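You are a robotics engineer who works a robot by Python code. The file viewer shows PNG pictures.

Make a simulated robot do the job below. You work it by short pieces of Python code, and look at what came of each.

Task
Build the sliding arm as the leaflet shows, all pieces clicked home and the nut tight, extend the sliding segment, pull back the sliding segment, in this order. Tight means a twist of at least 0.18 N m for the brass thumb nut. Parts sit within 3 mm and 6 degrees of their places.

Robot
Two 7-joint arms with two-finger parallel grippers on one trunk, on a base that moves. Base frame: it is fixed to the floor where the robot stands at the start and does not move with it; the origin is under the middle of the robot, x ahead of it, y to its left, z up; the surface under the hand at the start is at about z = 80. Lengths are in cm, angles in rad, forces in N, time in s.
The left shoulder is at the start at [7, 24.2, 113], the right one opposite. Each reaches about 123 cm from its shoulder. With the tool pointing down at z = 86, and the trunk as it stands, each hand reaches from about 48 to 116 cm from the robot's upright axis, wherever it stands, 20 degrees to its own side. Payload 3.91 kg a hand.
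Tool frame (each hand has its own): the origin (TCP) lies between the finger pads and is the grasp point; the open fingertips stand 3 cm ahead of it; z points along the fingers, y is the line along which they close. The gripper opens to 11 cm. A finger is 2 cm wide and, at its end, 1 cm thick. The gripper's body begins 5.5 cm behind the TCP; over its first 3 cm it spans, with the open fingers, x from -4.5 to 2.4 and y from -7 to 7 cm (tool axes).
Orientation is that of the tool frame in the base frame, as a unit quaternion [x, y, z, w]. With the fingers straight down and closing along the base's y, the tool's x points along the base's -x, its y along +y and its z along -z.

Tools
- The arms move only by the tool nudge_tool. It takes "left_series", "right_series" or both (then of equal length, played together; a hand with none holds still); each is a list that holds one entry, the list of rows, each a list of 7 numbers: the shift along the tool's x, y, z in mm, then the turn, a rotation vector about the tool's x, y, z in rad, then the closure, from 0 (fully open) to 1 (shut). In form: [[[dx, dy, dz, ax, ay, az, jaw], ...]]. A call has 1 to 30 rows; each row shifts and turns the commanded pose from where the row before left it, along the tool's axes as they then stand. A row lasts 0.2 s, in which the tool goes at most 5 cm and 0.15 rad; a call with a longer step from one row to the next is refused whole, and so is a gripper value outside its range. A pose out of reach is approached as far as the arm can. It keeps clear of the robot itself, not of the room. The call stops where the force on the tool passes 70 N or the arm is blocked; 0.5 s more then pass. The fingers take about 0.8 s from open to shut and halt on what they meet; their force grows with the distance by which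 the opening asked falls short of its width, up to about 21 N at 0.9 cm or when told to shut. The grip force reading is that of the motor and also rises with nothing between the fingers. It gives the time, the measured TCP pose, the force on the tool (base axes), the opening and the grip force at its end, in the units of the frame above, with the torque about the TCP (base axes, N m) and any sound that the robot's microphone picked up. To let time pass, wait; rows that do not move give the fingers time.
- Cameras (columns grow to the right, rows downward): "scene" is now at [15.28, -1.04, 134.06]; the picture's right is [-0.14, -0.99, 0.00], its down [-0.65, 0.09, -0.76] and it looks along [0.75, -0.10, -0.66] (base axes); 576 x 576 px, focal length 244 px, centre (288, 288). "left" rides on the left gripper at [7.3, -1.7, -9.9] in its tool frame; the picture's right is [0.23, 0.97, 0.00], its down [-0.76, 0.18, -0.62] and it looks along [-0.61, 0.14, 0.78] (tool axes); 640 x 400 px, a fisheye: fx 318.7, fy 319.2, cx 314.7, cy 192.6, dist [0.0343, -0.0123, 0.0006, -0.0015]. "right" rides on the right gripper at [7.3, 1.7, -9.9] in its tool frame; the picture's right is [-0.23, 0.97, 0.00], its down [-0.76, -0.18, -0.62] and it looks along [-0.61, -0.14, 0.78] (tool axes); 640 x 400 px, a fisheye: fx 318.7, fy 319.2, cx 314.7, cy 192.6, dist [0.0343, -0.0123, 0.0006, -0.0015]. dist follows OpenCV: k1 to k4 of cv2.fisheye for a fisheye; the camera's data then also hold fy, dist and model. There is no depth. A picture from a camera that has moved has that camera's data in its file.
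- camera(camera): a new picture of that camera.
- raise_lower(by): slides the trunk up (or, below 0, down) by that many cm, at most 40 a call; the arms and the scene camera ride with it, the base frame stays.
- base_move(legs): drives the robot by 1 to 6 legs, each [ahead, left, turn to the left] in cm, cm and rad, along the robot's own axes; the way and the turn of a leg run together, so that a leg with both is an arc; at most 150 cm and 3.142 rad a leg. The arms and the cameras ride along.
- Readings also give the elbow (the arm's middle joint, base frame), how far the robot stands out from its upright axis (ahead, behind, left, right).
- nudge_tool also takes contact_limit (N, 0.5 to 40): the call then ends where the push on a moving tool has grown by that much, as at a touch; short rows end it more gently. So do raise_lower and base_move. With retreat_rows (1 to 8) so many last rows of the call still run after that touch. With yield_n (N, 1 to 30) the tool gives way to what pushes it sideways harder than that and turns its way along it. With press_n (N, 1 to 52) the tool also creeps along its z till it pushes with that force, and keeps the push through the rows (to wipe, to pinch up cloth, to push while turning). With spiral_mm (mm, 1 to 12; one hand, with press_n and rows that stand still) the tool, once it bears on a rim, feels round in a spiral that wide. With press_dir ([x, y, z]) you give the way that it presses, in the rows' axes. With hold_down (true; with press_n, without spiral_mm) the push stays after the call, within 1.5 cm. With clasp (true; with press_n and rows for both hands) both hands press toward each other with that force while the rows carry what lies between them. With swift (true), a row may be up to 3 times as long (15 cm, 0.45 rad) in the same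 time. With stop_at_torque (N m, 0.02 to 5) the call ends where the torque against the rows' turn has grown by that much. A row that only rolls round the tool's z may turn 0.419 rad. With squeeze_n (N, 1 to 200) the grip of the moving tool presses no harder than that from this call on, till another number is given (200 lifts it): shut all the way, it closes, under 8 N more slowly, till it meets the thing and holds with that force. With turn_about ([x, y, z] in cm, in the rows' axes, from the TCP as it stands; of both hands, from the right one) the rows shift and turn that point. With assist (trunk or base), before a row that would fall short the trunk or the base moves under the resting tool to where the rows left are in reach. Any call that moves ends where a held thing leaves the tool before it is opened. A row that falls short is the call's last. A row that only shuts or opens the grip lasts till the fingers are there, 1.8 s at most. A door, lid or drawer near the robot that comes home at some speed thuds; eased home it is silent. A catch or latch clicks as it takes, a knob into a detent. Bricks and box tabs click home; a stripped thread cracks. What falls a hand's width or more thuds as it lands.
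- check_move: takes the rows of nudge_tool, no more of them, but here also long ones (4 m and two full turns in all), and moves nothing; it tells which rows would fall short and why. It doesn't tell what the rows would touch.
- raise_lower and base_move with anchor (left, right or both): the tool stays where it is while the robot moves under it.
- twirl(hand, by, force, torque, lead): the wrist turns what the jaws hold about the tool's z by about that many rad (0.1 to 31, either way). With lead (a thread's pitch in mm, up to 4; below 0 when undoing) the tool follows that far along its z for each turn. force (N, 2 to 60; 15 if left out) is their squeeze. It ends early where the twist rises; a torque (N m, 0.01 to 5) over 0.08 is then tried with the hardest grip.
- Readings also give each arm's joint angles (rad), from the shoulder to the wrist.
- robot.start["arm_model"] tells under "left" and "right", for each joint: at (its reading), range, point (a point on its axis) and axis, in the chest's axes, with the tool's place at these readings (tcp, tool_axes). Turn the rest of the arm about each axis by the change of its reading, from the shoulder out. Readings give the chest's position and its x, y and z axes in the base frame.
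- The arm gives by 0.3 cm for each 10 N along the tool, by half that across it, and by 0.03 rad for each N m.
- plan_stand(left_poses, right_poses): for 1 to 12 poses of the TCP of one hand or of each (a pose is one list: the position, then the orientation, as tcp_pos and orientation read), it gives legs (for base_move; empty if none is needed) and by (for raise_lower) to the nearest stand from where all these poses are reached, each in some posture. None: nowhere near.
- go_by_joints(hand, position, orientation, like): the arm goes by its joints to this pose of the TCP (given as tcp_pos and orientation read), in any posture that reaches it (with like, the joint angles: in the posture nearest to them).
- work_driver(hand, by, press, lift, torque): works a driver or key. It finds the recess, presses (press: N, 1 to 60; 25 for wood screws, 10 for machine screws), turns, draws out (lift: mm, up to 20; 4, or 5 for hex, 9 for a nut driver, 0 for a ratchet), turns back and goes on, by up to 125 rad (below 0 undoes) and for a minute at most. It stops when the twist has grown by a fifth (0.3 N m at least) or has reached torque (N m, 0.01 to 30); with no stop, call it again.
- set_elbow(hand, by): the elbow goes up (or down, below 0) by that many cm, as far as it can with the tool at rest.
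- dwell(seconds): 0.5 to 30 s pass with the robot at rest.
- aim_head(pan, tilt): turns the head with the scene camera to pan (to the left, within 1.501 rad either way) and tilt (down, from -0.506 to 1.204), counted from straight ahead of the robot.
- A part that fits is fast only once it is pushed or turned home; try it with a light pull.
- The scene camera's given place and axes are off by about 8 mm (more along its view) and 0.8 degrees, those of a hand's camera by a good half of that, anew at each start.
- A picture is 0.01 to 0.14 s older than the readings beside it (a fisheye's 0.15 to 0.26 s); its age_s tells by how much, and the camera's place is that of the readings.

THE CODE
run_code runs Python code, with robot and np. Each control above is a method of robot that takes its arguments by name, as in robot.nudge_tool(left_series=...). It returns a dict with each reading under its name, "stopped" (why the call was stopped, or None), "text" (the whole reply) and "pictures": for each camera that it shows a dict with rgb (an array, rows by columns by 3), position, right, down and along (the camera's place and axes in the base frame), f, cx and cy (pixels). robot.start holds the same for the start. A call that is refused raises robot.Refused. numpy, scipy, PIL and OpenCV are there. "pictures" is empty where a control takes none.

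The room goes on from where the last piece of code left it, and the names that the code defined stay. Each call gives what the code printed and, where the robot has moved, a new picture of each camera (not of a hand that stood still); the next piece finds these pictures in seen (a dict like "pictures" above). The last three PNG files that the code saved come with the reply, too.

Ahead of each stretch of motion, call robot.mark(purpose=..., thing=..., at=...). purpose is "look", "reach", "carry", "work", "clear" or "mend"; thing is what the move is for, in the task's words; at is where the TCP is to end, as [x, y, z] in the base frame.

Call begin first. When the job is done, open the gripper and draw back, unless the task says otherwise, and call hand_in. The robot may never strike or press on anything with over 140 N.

Request:
begin()

```text
The code runs in /workdir/runs/start0.
clock: 0.0
left_tcp_pos: [67.21, 48.85, 112.91]
left_orientation: [-0.001, 1.0, 0.0, 0.0]
left_ft_force: [-0.7, 0.2, -0.4]
left_ft_torque: [0.0, -0.02, 0.04]
left_finger_gap: 11.02
left_gripper_force: 0.1
left_joint angles: [-0.344, 2.171, 0.349, 1.89, 2.091, -1.347, 0.473]
left_elbow: [20.75, 68.13, 141.63]
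right_tcp_pos: [62.74, -13.05, 111.22]
right_orientation: [0.001, 1.0, -0.001, -0.001]
right_ft_force: [0.0, -0.3, 0.4]
right_ft_torque: [0.02, -0.02, -0.03]
right_finger_gap: 11.02
right_gripper_force: 0.0
right_joint angles: [1.6, 0.761, -1.234, 2.093, -1.375, 1.866, -1.777]
right_elbow: [48.7, -59.09, 115.64]
trunk travel left (down, up): [-57.5, 36.5]
robot x, y, heading: [-0.1, 0.05, 0.004]
stands out: [73.2, 27.0, 78.3, 67.7]
chest position: [0.98, 0.17, 112.9]
chest axes: [[1.0, 0.0, -0.0082], [0.0, 1.0, -0.0016], [0.0082, 0.0016, 1.0]]
head pan, tilt: [-0.136, 0.707]
at 0 s; pictures: scene, right, left
```

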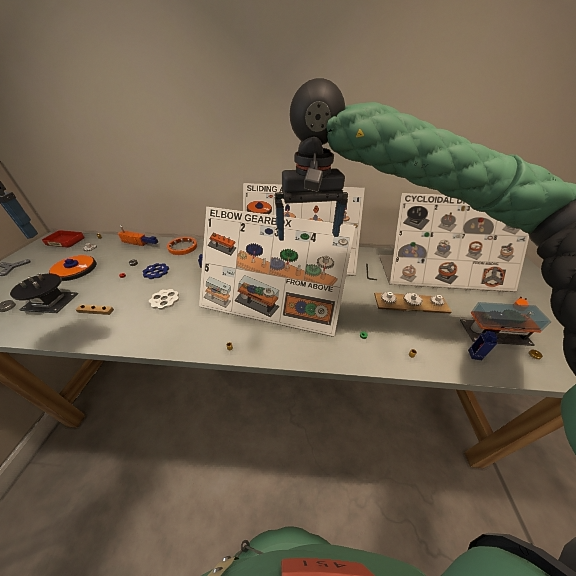

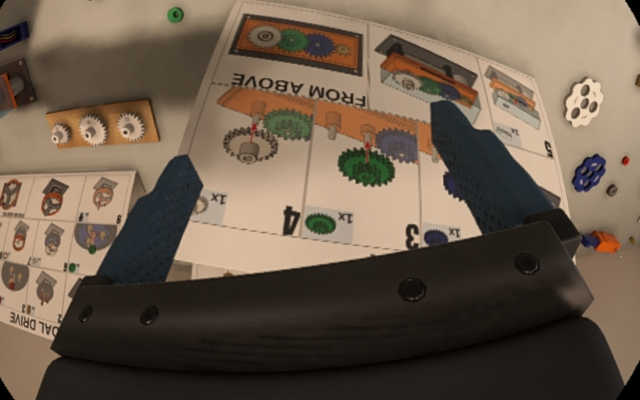

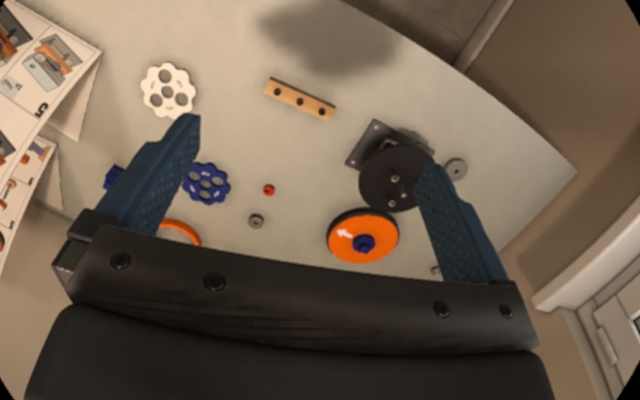

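```python
import numpy as np, cv2
from PIL import Image
print(robot.start.keys())
for k,v in robot.start['pictures'].items():
    print(k,{a:(b if a!='rgb' else b.shape) for a,b in v.items()})
print(robot.start['arm_model'])
def crop(p,box,s,name):
    im=Image.fromarray(p['rgb'] if isinstance(p,dict) else p).crop(box)
    im=im.resize((int(im.width*s),int(im.height*s)),Image.LANCZOS); im.save(name); return im
sc=robot.start['pictures']['scene']
crop(sc,(0,170,290,370),4,'a.png')
crop(sc,(286,170,576,390),4,'b.png')
crop(sc,(190,170,390,350),6,'c.png')
```

```text
dict_keys(['stopped', 'text', 'clock', 'left_tcp_pos', 'left_orientation', 'left_ft_force', 'left_ft_torque', 'left_finger_gap', 'left_gripper_force', 'left_joint angles', 'left_elbow', 'right_tcp_pos', 'right_orientation', 'right_ft_force', 'right_ft_torque', 'right_finger_gap', 'right_gripper_force', 'right_joint angles', 'right_elbow', 'trunk travel left (down, up)', 'robot x, y, heading', 'stands out', 'chest position', 'chest axes', 'head pan, tilt', 'pictures', 'arm_model'])
scene {'position': array([ 15.28,  -1.04, 134.06]), 'right': array([-0.1362, -0.9907,  0.0027]), 'down': array([-0.6498,  0.0873, -0.7551]), 'along': array([ 0.7478, -0.1046, -0.6556]), 'f': 243.9, 'cx': 288.0, 'cy': 288.0, 'age_s': 0.103, 'rgb': (576, 576, 3)}
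right {'position': array([ 55.35, -11.3 , 121.06]), 'right': array([ 0.2276,  0.9738, -0.0016]), 'down': array([ 0.762 , -0.1771,  0.623 ]), 'along': array([ 0.6064, -0.143 , -0.7823]), 'f': 318.7, 'cx': 314.7, 'cy': 192.6, 'fy': 319.2, 'dist': array([ 0.0343, -0.0123,  0.0006, -0.0015]), 'model': 'fisheye', 'age_s': 0.2, 'rgb': (400, 640, 3)}
left {'position': array([ 59.84,  47.13, 122.78]), 'right': array([-0.2269,  0.9739, -0.    ]), 'down': array([0.7614, 0.1775, 0.6235]), 'along': array([ 0.6073,  0.1414, -0.7818]), 'f': 318.7, 'cx': 314.7, 'cy': 192.6, 'fy': 319.2, 'dist': array([ 0.0343, -0.0123,  0.0006, -0.0015]), 'model': 'fisheye', 'age_s': 0.201, 'rgb': (400, 640, 3)}
{'left': {'at': [-0.34366, 2.17119, 0.34976, 1.89106, 2.09073, -1.34739, 0.47264], 'range': [[-1.15192, 2.96706], [-0.40143, 2.56563], [-2.56563, 2.56563], [0.03491, 2.51327], [-2.86234, 2.86234], [-2.00713, 2.00713], [-3.00197, 3.00197]], 'point': [[6.07, 15.4, 0.15], [6.07, 24.07, 0.16], [9.09, 37.44, 8.84], [19.77, 67.92, 28.93], [35.5, 63.52, 27.43], [65.09, 48.48, 20.34], [65.18, 48.49, 14.84]], 'axis': [[0.0, -1.0, -0.0016], [0.9442, 0.0005, -0.3292], [-0.186, -0.8242, -0.5348], [0.0684, 0.5321, -0.8439], [-0.8718, 0.4432, 0.2087], [-0.4549, -0.8905, -0.0096], [-0.0161, -0.0025, 0.9999]], 'slides': [False, False, False, False, False, False, False], 'tcp': [65.4, 48.53, 1.34], 'tool_axes': [[-0.9999, -0.0003, -0.0161], [-0.0003, 1.0, 0.0025], [0.0161, 0.0025, -0.9999]]}, 'right': {'at': [1.60064, 0.76009, -1.23377, 2.09265, -1.3748, 1.86593, -1.7764], 'range': [[-1.15192, 2.96706], [-0.40143, 2.56563], [-2.56563, 2.56563], [0.03491, 2.51327], [-2.86234, 2.86234], [-2.00713, 2.00713], [-3.00197, 3.00197]], 'point': [[6.07, -15.77, 0.1], [6.07, -24.43, 0.08], [17.82, -35.61, 0.51], [47.61, -59.16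, 2.84], [54.17, -45.16, 8.3], [60.67, -13.39, 18.34], [60.75, -13.38, 12.84]], 'axis': [[0.0, -1.0, -0.0016], [0.038, 0.0016, -0.9993], [0.7242, -0.689, 0.0264], [-0.2635, -0.2412, 0.934], [0.1914, 0.9359, 0.2957], [-0.9787, 0.2047, -0.0147], [0.0154, 0.002, -0.9999]], 'slides': [False, False, False, False, False, False, False], 'tcp': [60.96, -13.35, -0.66], 'tool_axes': [[-0.9999, 0.0007, -0.0154], [0.0006, 1.0, 0.002], [0.0154, 0.002, -0.9999]]}}
at 0 s; pictures: a.png, b.png, c.png
```

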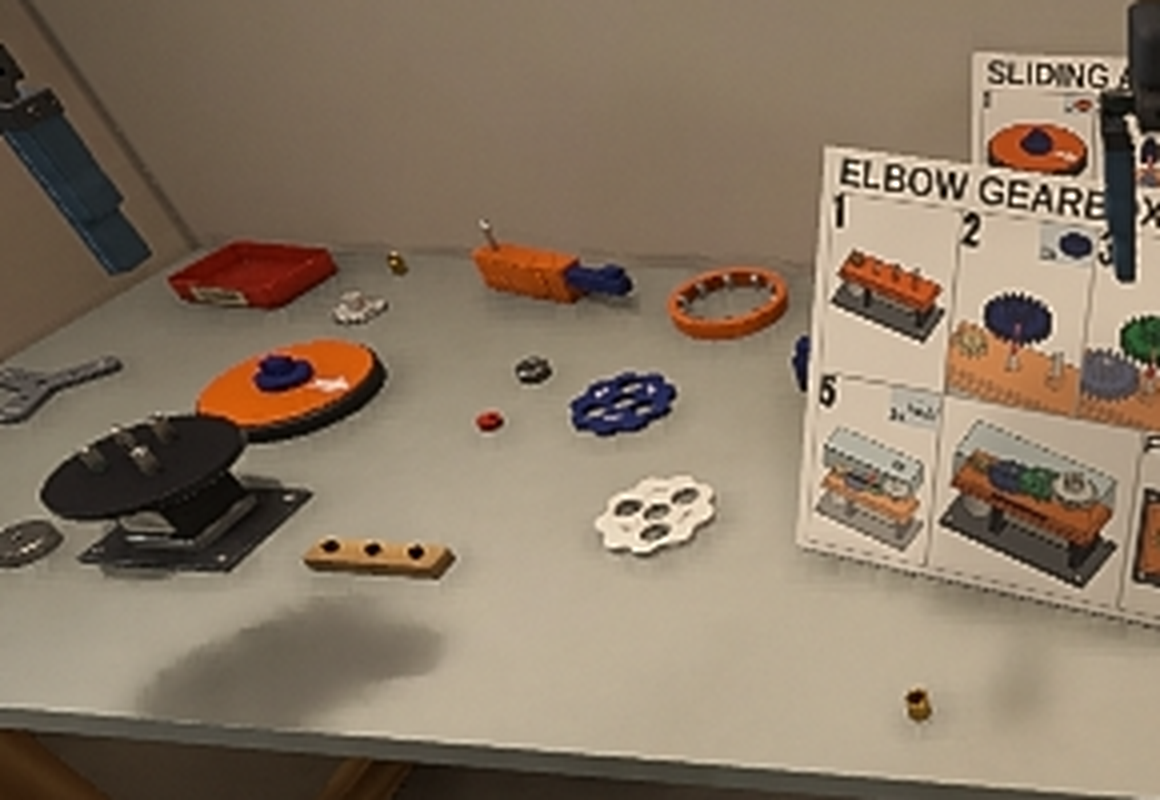

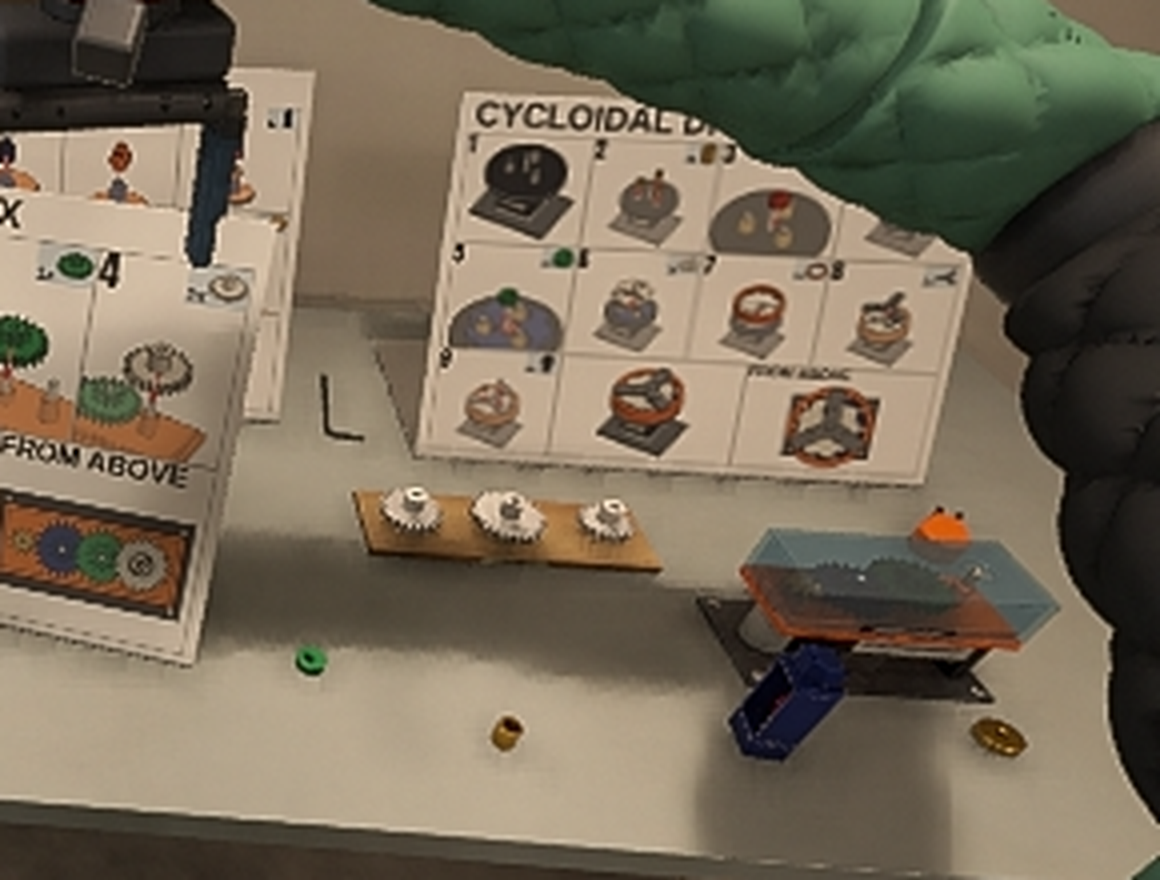

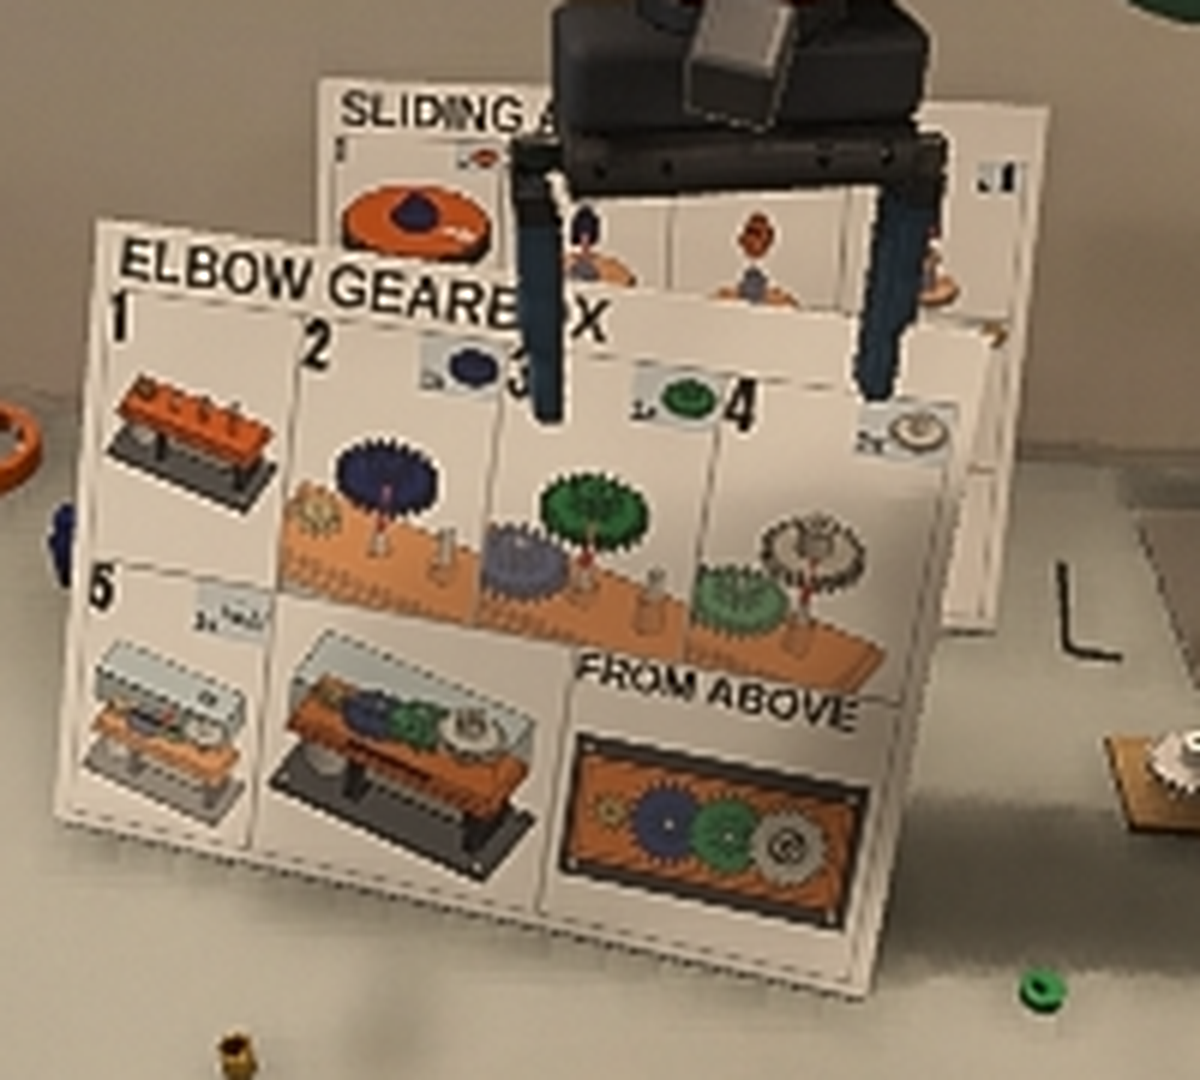

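```python
from scipy.spatial.transform import Rotation as Rot
np.set_printoptions(precision=2,suppress=True,linewidth=160)
def ray(p,u,v):
    if p.get('model')=='fisheye':
        x=(u-p['cx'])/p['f']; y=(v-p['cy'])/p['fy']
        td=np.hypot(x,y); k=p['dist']; t=td
        for _ in range(20):
            t=td/(1+k[0]*t**2+k[1]*t**4+k[2]*t**6+k[3]*t**8)
        if td<1e-9: d=np.array([0,0,1.])
        else: d=np.array([np.sin(t)*x/td,np.sin(t)*y/td,np.cos(t)])
    else:
        d=np.array([(u-p['cx'])/p['f'],(v-p['cy'])/p['f'],1.]); d/=np.linalg.norm(d)
    return d[0]*np.array(p['right'])+d[1]*np.array(p['down'])+d[2]*np.array(p['along'])
def onz(p,u,v,z=80.):
    d=ray(p,u,v); o=np.array(p['position']); return o+d*(z-o[2])/d[2]
def proj(p,X):
    X=np.asarray(X,float); q=X-np.array(p['position'])
    c=np.stack([q@np.array(p['right']),q@np.array(p['down']),q@np.array(p['along'])],-1)
    if p.get('model')=='fisheye':
        r=np.hypot(c[...,0],c[...,1]); t=np.arctan2(r,c[...,2]); k=p['dist']
        td=t*(1+k[0]*t**2+k[1]*t**4+k[2]*t**6+k[3]*t**8); s=td/np.maximum(r,1e-9)
        return np.stack([p['cx']+p['f']*c[...,0]*s,p['cy']+p['fy']*c[...,1]*s],-1)
    return np.stack([p['cx']+p['f']*c[...,0]/c[...,2],p['cy']+p['f']*c[...,1]/c[...,2]],-1)
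def tri(obs):
    A=np.zeros((3,3));b=np.zeros(3)
    for p,u,v in obs:
        d=ray(p,u,v);M=np.eye(3)-np.outer(d,d);A+=M;b+=M@np.array(p['position'])
    X=np.linalg.solve(A,b)
    return X,[np.round(proj(p,X)-[u,v],1) for p,u,v in obs]
S0=robot.start['pictures']
sc=S0['scene']
for n,(u,v) in dict(elbL=(199,306),elbR=(335,336),slidR=(356,275),cycL=(390,283),cycR=(516,291),base=(72,270),orarm=(135,241),blue=(200,262),bluetube=(480,353),nut=(536,355),orange2=(522,305),tedgeL=(0,347),tedgeR=(560,387),tbackL=(50,231),tbackM=(365,247),brass=(99,236),whitegear=(90,248),tray=(63,242),stand=(48,305),rack=(95,311)).items():
    print(n,onz(sc,u,v))
print(tri([(sc,164,298),(S0['left'],168,90),(S0['right'],583,101)]))
print(tri([(sc,156,271),(S0['left'],206,183),(S0['right'],589,173)]))
print(tri([(sc,122,275),(S0['left'],269,189),(S0['right'],625,160)]))
print(tri([(sc,363,335),(S0['right'],175,15)]))
crop(S0['left'],(0,0,640,400),2.5,'a.png')
crop(S0['right'],(0,0,640,400),2.5,'b.png')
```

```text
elbL [72.17 18.95 80.  ]
elbR [ 55.21 -19.76  80.  ]
slidR [ 80.76 -34.95  80.  ]
cycL [ 74.85 -45.09  80.  ]
cycR [ 65.27 -85.08  80.  ]
base [97.54 67.75 80.  ]
orarm [116.52  51.78  80.  ]
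blue [96.57 21.81 80.  ]
bluetube [ 44.84 -55.51  80.  ]
nut [ 42.35 -69.41  80.  ]
orange2 [ 59.09 -81.41  80.  ]
tedgeL [63.56 68.75 80.  ]
tedgeR [ 34.   -67.21  80.  ]
tbackL [131.15  93.41  80.  ]
tbackM [ 98.66 -45.29  80.  ]
brass [123.23  69.1   80.  ]
whitegear [112.97  68.35  80.  ]
tray [119.69  82.08  80.  ]
stand [78.89 65.6  80.  ]
rack [74.19 49.95 80.  ]
(array([78.25, 30.05, 80.08]), [array([ 2.3, -2.1]), array([ 4.4, -4.5]), array([1.3, 0.3])])
(array([94.46, 36.68, 79.96]), [array([ 2.2, -2.6]), array([ 3.9, -3.2]), array([ 0.9, -1.7])])
(array([92.99, 47.73, 80.26]), [array([ 2.9, -2.5]), array([ 4.6, -3.3]), array([ 1. , -1.3])])
(array([ 54.9 , -28.71,  79.77]), [array([ 3.3, -1. ]), array([ 6.9, -2.4])])
at 0 s; pictures: a.png, b.png
```

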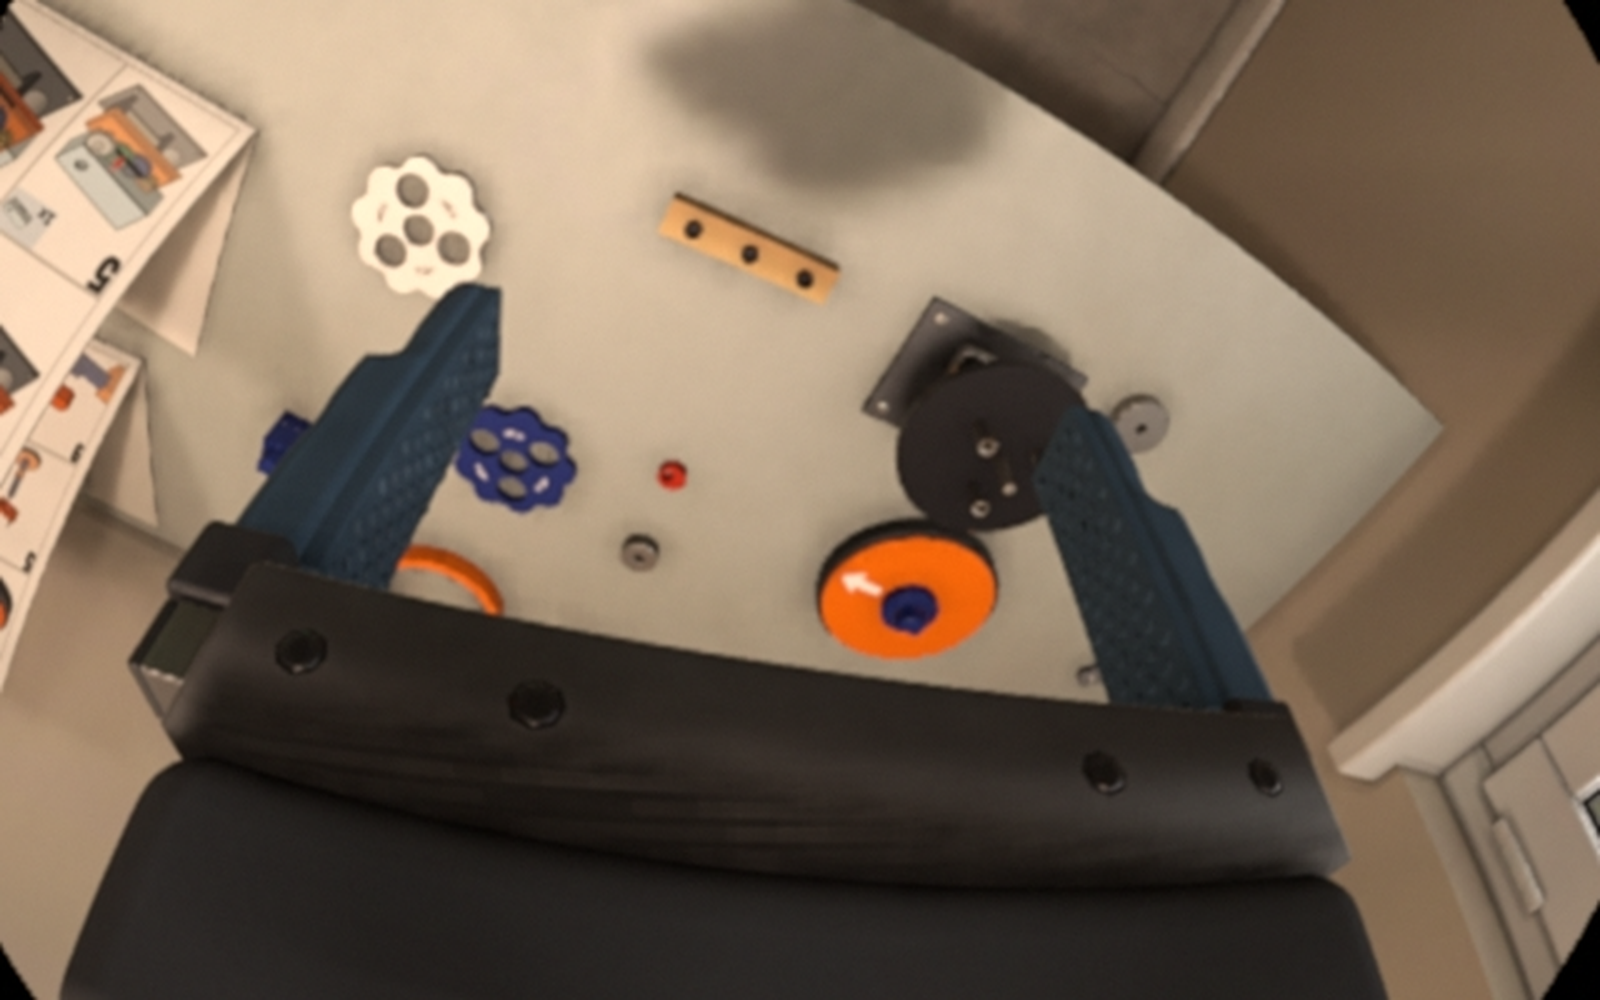

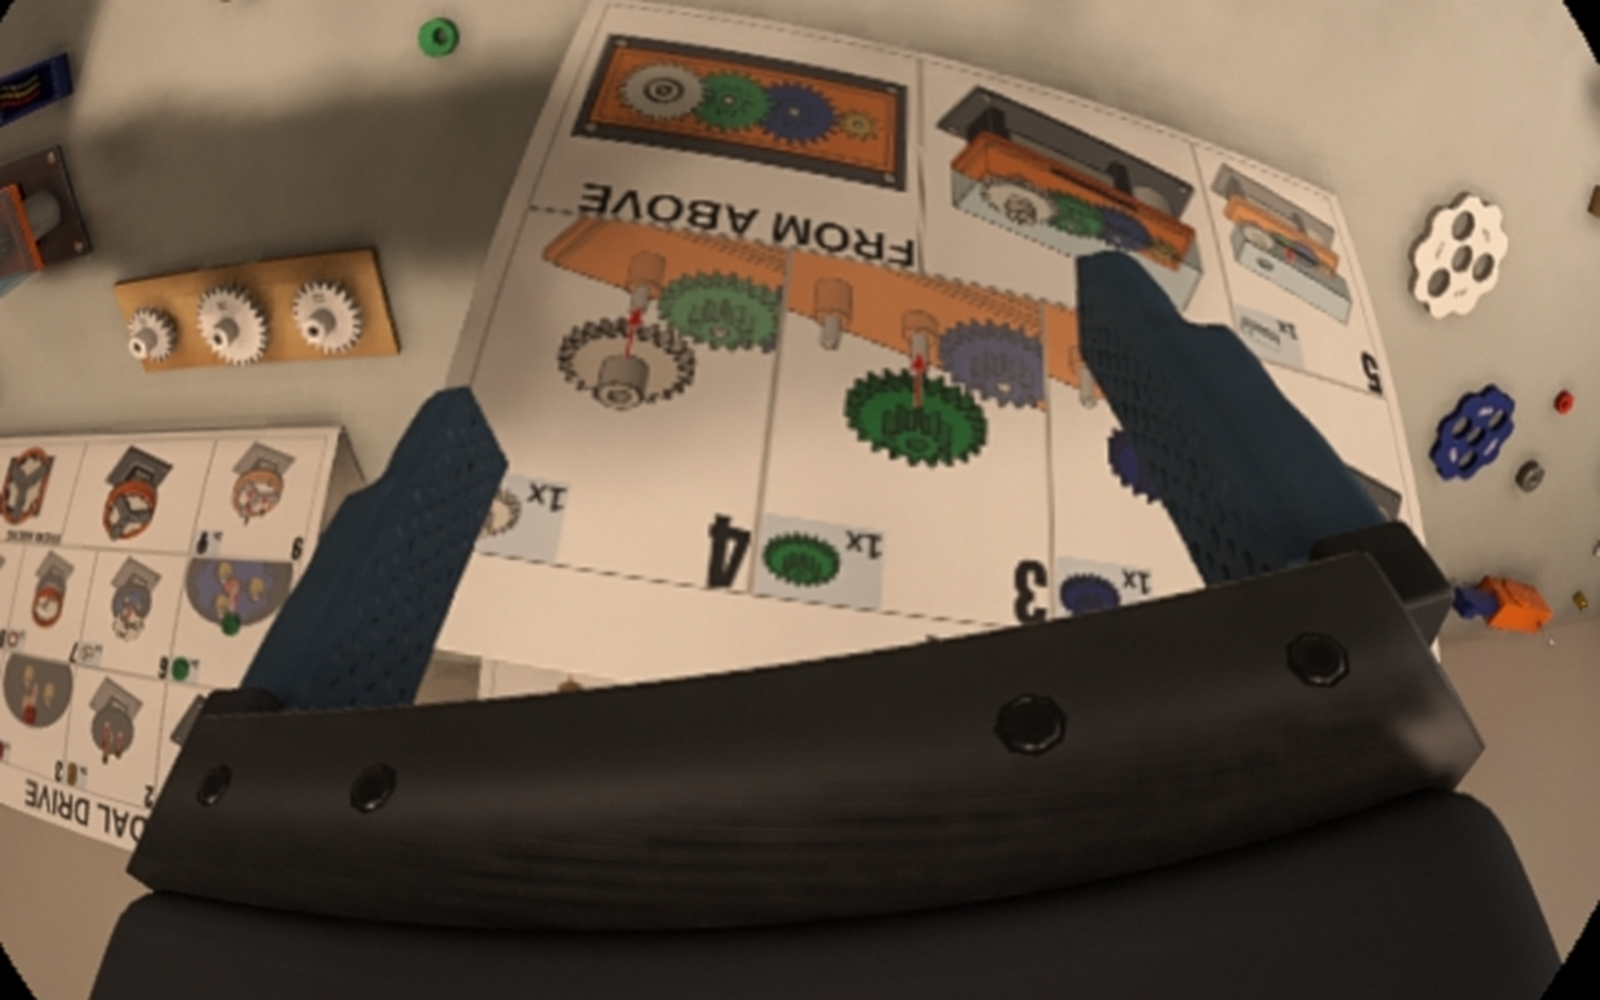

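```python
L=S0['left'];Rr=S0['right']
print('elb BL',onz(L,103,52),onz(sc,199,306),'slid BL',onz(L,57,144), 'slid BR',onz(sc,356,275))
print('elb stand back',onz(L,78,142),'slid stand back',onz(L,63,210))
def plane_hit(p,u,v,P0,n):
    d=ray(p,u,v);o=np.array(p['position']);return o+d*((P0-o)@n)/(d@n)
def lean_fit(BL,BR,tops):
    e=(BR-BL)/np.linalg.norm(BR-BL)
    for (B,(u,v)) in zip([BL,BR],tops):
        print(plane_hit(sc,u,v,B,e))
lean_fit(onz(sc,199,306),onz(sc,335,336),[(206,207),(356,224)])
lean_fit(onz(L,57,144),onz(sc,356,275),[(243,183),(365,187)])
```

```text
elb BL [74.14 18.01 80.  ] [72.17 18.95 80.  ] slid BL [92.7   4.65 80.  ] slid BR [ 80.76 -34.95  80.  ]
elb stand back [91.39 10.32 80.  ] slid stand back [110.9    0.51  80.  ]
[ 85.92  12.92 105.66]
[ 75.   -28.43 103.08]
[100.66   2.25 107.21]
[101.53 -41.2  103.77]
at 0 s; pictures: none, as the robot has not moved
```

```python
from scipy.spatial.transform import Slerp
from scipy.interpolate import CubicSpline, PchipInterpolator
ST=dict(robot.start)
JAW={'left':0.,'right':0.}
KEYS=['clock','stopped']
def upd(r,show=True,hands=('left','right')):
    global LAST
    LAST=r
    for k,v in r.items():
        if k not in('pictures','text'): ST[k]=v
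    if show: print(r['text'])
    return r
def pose(h):
    return np.array(ST[h+'_tcp_pos'],float),Rot.from_quat(ST[h+'_orientation'])
RD=Rot.from_quat([0,1,0,0])
def Rz(deg): return Rot.from_euler('z',deg,degrees=True)
def down(yaw=0,pitch=0,roll=0):
    # pitch>0: fingers point forward
    return Rz(yaw)*Rot.from_euler('y',-pitch,degrees=True)*Rot.from_euler('x',roll,degrees=True)*RD
def path(h,wps,n=None,v=3.0,w=0.11,start=None,ease=True):
    """wps: list of (pos,Rot or None,jaw or None). returns list of (pos,Rot,jaw) per row"""
    p0,R0=start if start is not None else pose(h)
    P=[p0];Rs=[R0];J=[JAW[h]]
    for wp in wps:
        p,R,j=(list(wp)+[None,None])[:3]
        P.append(np.array(p,float));Rs.append(R if R is not None else Rs[-1]);J.append(J[-1] if j is None else j)
    cost=[max(np.linalg.norm(P[i+1]-P[i])/v,(Rs[i].inv()*Rs[i+1]).magnitude()/w,0.3) for i in range(len(P)-1)]
    t=np.r_[0,np.cumsum(cost)];T=t[-1]
    if n is None: n=int(np.ceil(T))+(2 if ease and T>2 else 0)
    fp=PchipInterpolator(t,np.array(P)) if len(P)>2 else (lambda s:P[0]+(P[1]-P[0])*s/T)
    sl=Slerp(t,Rot.concatenate(Rs))
    wts=np.ones(n)
    if ease and n>=5: wts[0]=wts[-1]=0.35; wts[1]=wts[-2]=0.75
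    ss=np.minimum(np.cumsum(wts)/wts.sum()*T,T)
    return [(np.array(fp(s)),sl(s),float(np.interp(s,t,J))) for s in ss]
def torows(h,pts,start=None):
    p,R=start if start is not None else pose(h)
    rows=[]
    for q,Q,j in pts:
        d=R.inv().apply(q-p)*10; a=(R.inv()*Q).as_rotvec()
        rows.append([float(x) for x in (*d,*a,min(1,max(0,j)))]);p,R=q,Q
    return rows
def brief(r,hands):
    s=f"t={r.get('clock')} stopped={r.get('stopped')}"
    for h in hands:
        s+=f"\n {h}: pos {r[h+'_tcp_pos']} q {r[h+'_orientation']} F {r[h+'_ft_force']} T {r[h+'_ft_torque']} gap {r[h+'_finger_gap']} gf {r[h+'_gripper_force']}"
    known=('clock:','left_','right_','trunk travel','robot x','stands out','chest ','head pan')
    for ln in r['text'].split('\n'):
        if not ln.startswith(known): s+='\n  | '+ln
    print(s)
def send(rowsd,**kw):
    r=robot.nudge_tool(**{h+'_series':[rows] for h,rows in rowsd.items()},**kw)
    for h,rows in rowsd.items(): JAW[h]=rows[-1][6]
    upd(r,False);brief(r,list(rowsd));return r
def go(h,wps,n=None,v=3.0,w=0.11,ease=True,**kw):
    rows=torows(h,path(h,wps,n,v,w,ease=ease))
    r=None
    while rows:
        r=send({h:rows[:30]},**kw);rows=rows[30:]
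        if r['stopped']:break
    return r
def chk(h,wps,n=None,v=3.0,w=0.11):
    rows=torows(h,path(h,wps,n,v,w))
    r=robot.check_move(**{h+'_series':[rows[:30]]});print(len(rows),r['text']);return r
CAMOFF={'left':np.array([7.3,-1.7,-9.9]),'right':np.array([7.3,1.7,-9.9])}
Rt=Rz(-16.8)*Rot.from_euler('y',-17,degrees=True)*Rz(13.3)*RD
pt=np.array([73,-11,117.5])-Rt.apply(CAMOFF['right'])
print(pt,Rt.as_quat(),Rt.apply([0,5.5,3])+pt,Rt.apply([0,-5.5,3])+pt)
wps=[((72,-14,114),None),(pt,Rt)]
wps[0]=(wps[0][0],Slerp([0,1],Rot.concatenate([pose('right')[1],Rt]))(0.5))
c=chk('right',wps)
```

```text
[ 82.64 -13.88 110.22] [ 0.03  0.99 -0.04  0.14] [ 83.87  -8.66 106.99] [ 83.09 -19.61 107.73]
10 every row is in reach
at 0 s; pictures: scene
```

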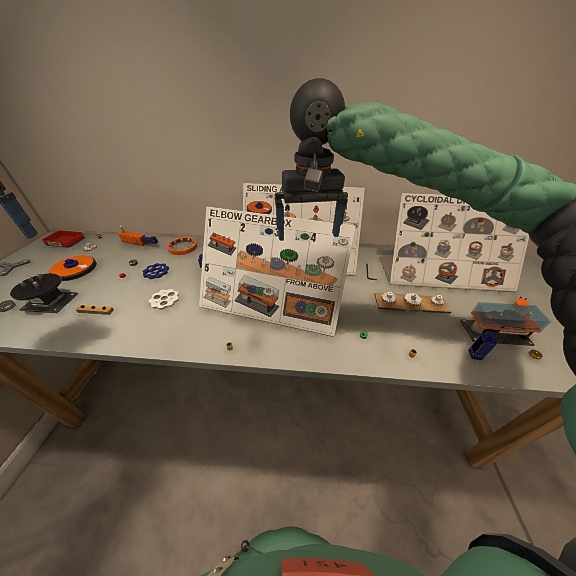

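```python
robot.mark(purpose="look",thing="leaflet of the sliding arm",at=[float(x) for x in pt])
r=go('right',wps)
print(r['pictures'].keys())
def cam(n):
    r=robot.camera(camera=n);return r['pictures'][n]
def virt(p,target,up,fov_deg,size=(1200,900),name=None):
    o=np.array(p['position']);a=np.array(target,float)-o;a/=np.linalg.norm(a)
    rt=np.cross(a,up);rt/=np.linalg.norm(rt);dn=np.cross(a,rt)
    f=size[0]/2/np.tan(np.radians(fov_deg/2))
    u,v=np.meshgrid(np.arange(size[0])-size[0]/2,np.arange(size[1])-size[1]/2)
    X=o+a*f+u[...,None]*rt+v[...,None]*dn
    m=proj(p,X).astype(np.float32)
    im=cv2.remap(p['rgb'],m[...,0],m[...,1],cv2.INTER_CUBIC)
    if name: Image.fromarray(im).save(name)
    return dict(rgb=im,position=o,right=rt,down=dn,along=a,f=f,cx=size[0]/2,cy=size[1]/2)
def ortho(p,O,ex,ey,wcm,hcm,s,name=None):
    u,v=np.meshgrid(np.arange(int(wcm*s))/s,np.arange(int(hcm*s))/s)
    X=np.array(O,float)+u[...,None]*np.array(ex)+v[...,None]*np.array(ey)
    m=proj(p,X).astype(np.float32)
    im=cv2.remap(p['rgb'],m[...,0],m[...,1],cv2.INTER_CUBIC)
    if name: Image.fromarray(im).save(name)
    return im
lf=cam('right')
v=virt(lf,(92.5,-17,93),(0,0,1),80,(1500,1100),'a.png')
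```

```text
t=3.0 stopped=None
 right: pos [82.61, -13.89, 110.27] q [0.03, 0.988, -0.036, 0.145] F [0.5, -0.6, -0.7] T [-0.01, 0.02, 0.02] gap 11.02 gf 0.0
  | right joints allow a turn about the tool's z of: [5.061, -0.873]
dict_keys([])
at 3 s; pictures: scene, right, a.png
```

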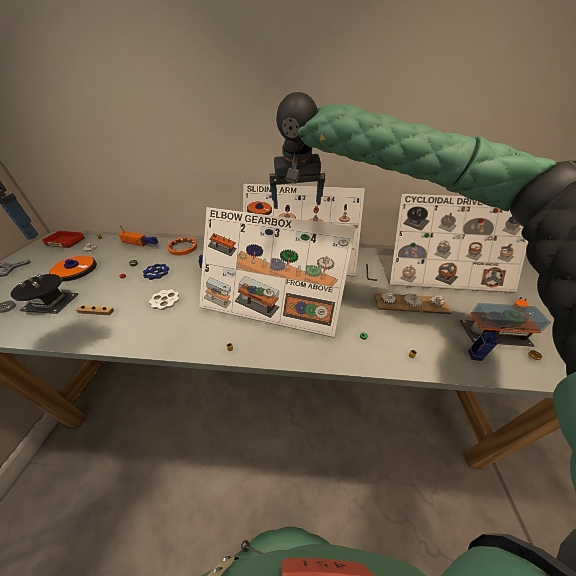

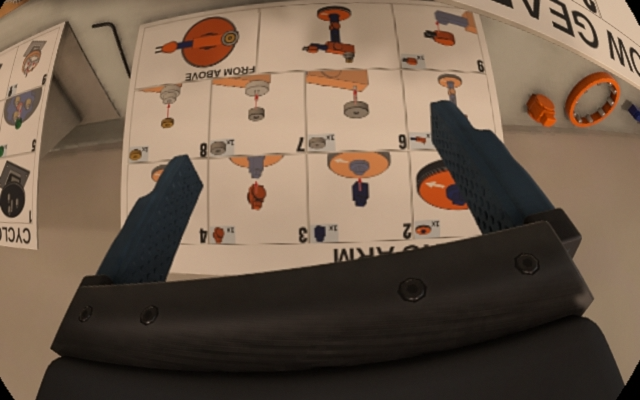

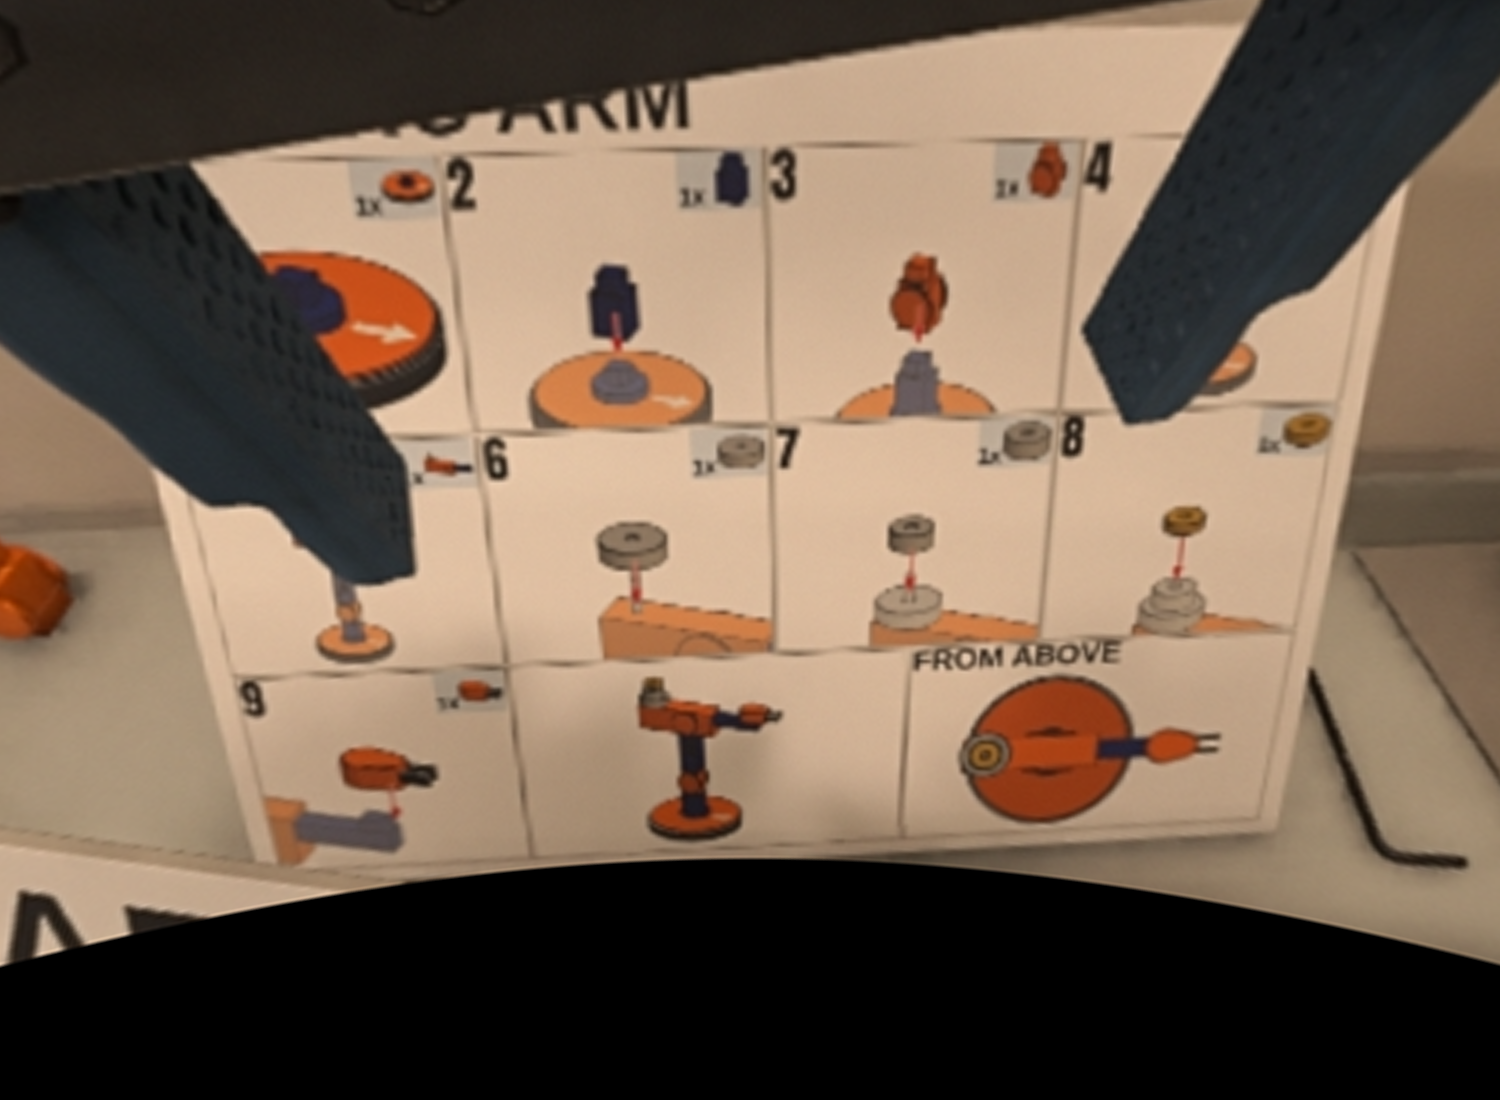

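```python
def camavg(n,k=6):
    ps=[cam(n) for _ in range(k)]
    p=dict(ps[-1]);p['rgb']=np.clip(np.mean([q['rgb'].astype(float) for q in ps],0)+0.5,0,255).astype(np.uint8);return p
def enh(im,g=0.7):
    x=im.astype(float)/255;x=x/np.percentile(x,99.5);return (np.clip(x,0,1)**g*255).astype(np.uint8)
def vshow(p,u,v,fov,size=(1200,900),name='a.png',g=0.7,up=(0,0,1)):
    q=virt(p,np.array(p['position'])+ray(p,u,v),up,fov,size)
    Image.fromarray(enh(q['rgb'],g)).save(name);return q
lf=camavg('right',8)
vshow(lf,270,35,42,(1500,600),'a.png')
vshow(lf,310,195,40,(1400,800),'b.png')
vshow(lf,430,70,30,(1000,1000),'c.png')
```

```text
at 3 s; pictures: a.png, b.png, c.png
```

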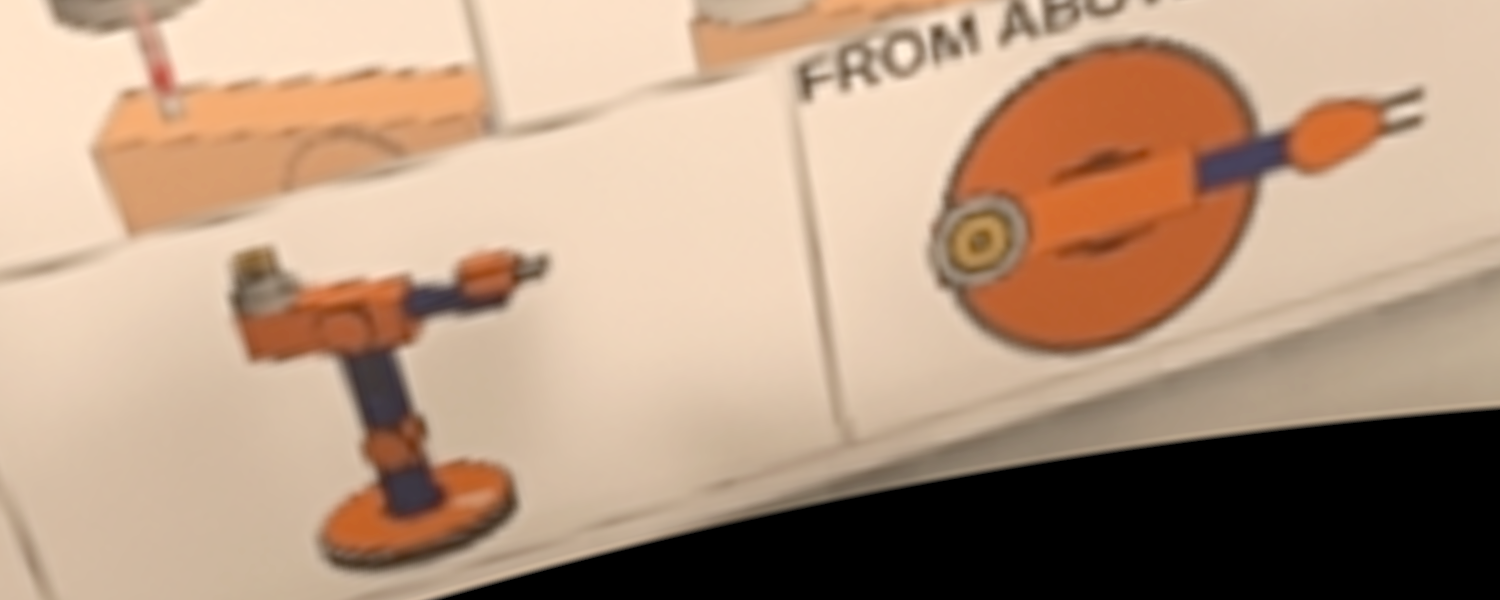

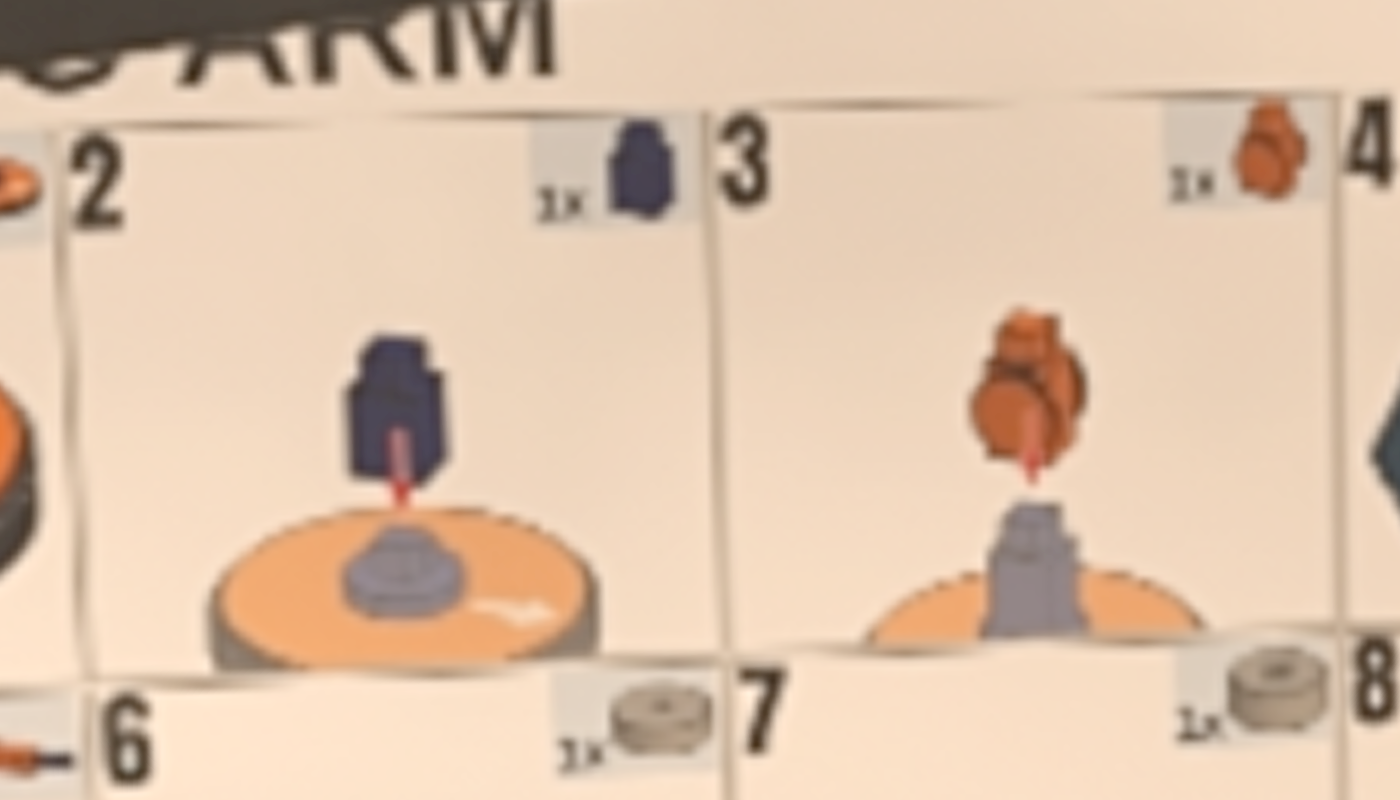

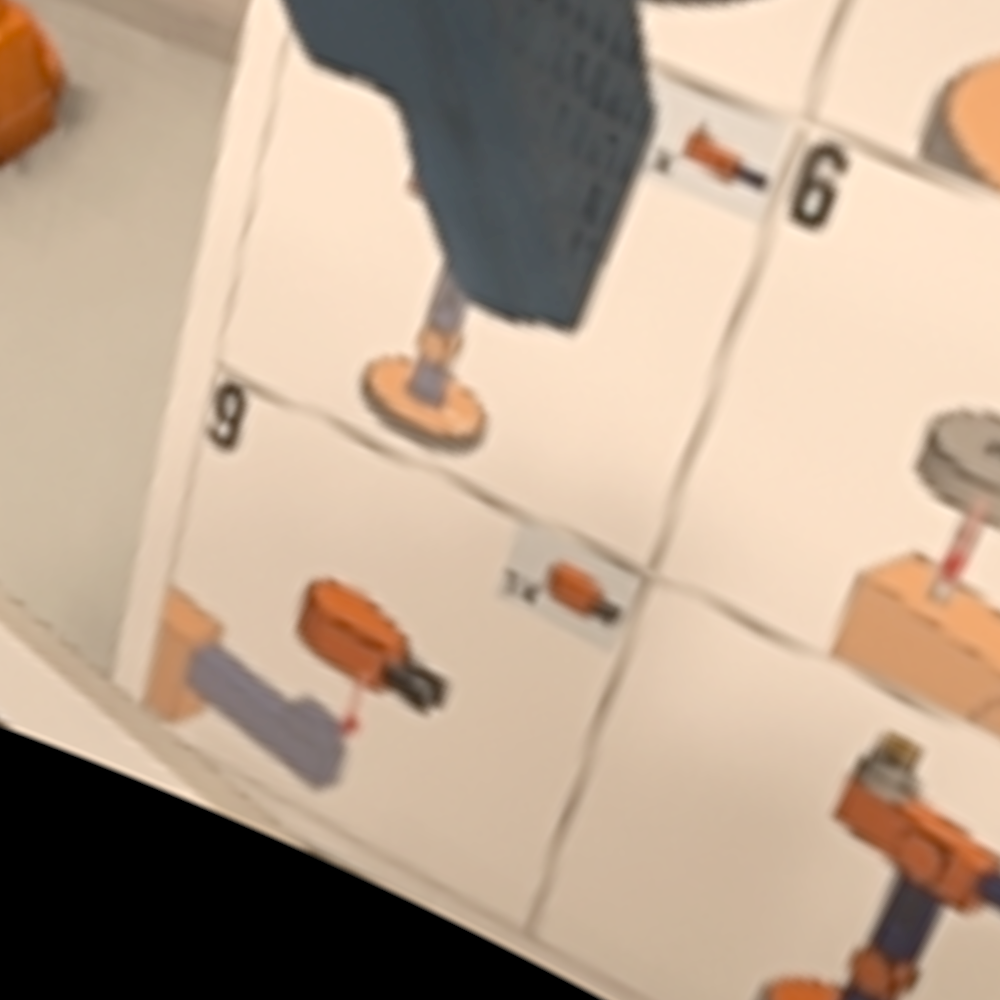

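```python
sc=seen['scene']
crop(sc,(235,175,375,235),10,'a.png')
crop(lf,(100,0,520,290),3.5,'b.png')
print(onz(lf,139,25),onz(lf,478,10))
print(tri([(sc,365,187),(lf,115,268)]))
print('shoulder',onz(lf,541,110,82),'ring',onz(lf,592,100,81),'col',onz(lf,633,110,82))
```

```text
[ 81.27 -37.46  80.  ] [92.    4.78 80.  ]
(array([ 91.67, -36.53, 107.99]), [array([ 0.3, -1.7]), array([ 0.4, -5.3])])
shoulder [109.98  16.78  82.  ] ring [110.12  28.83  81.  ] col [112.99  40.96  82.  ]
at 3 s; pictures: a.png, b.png
```

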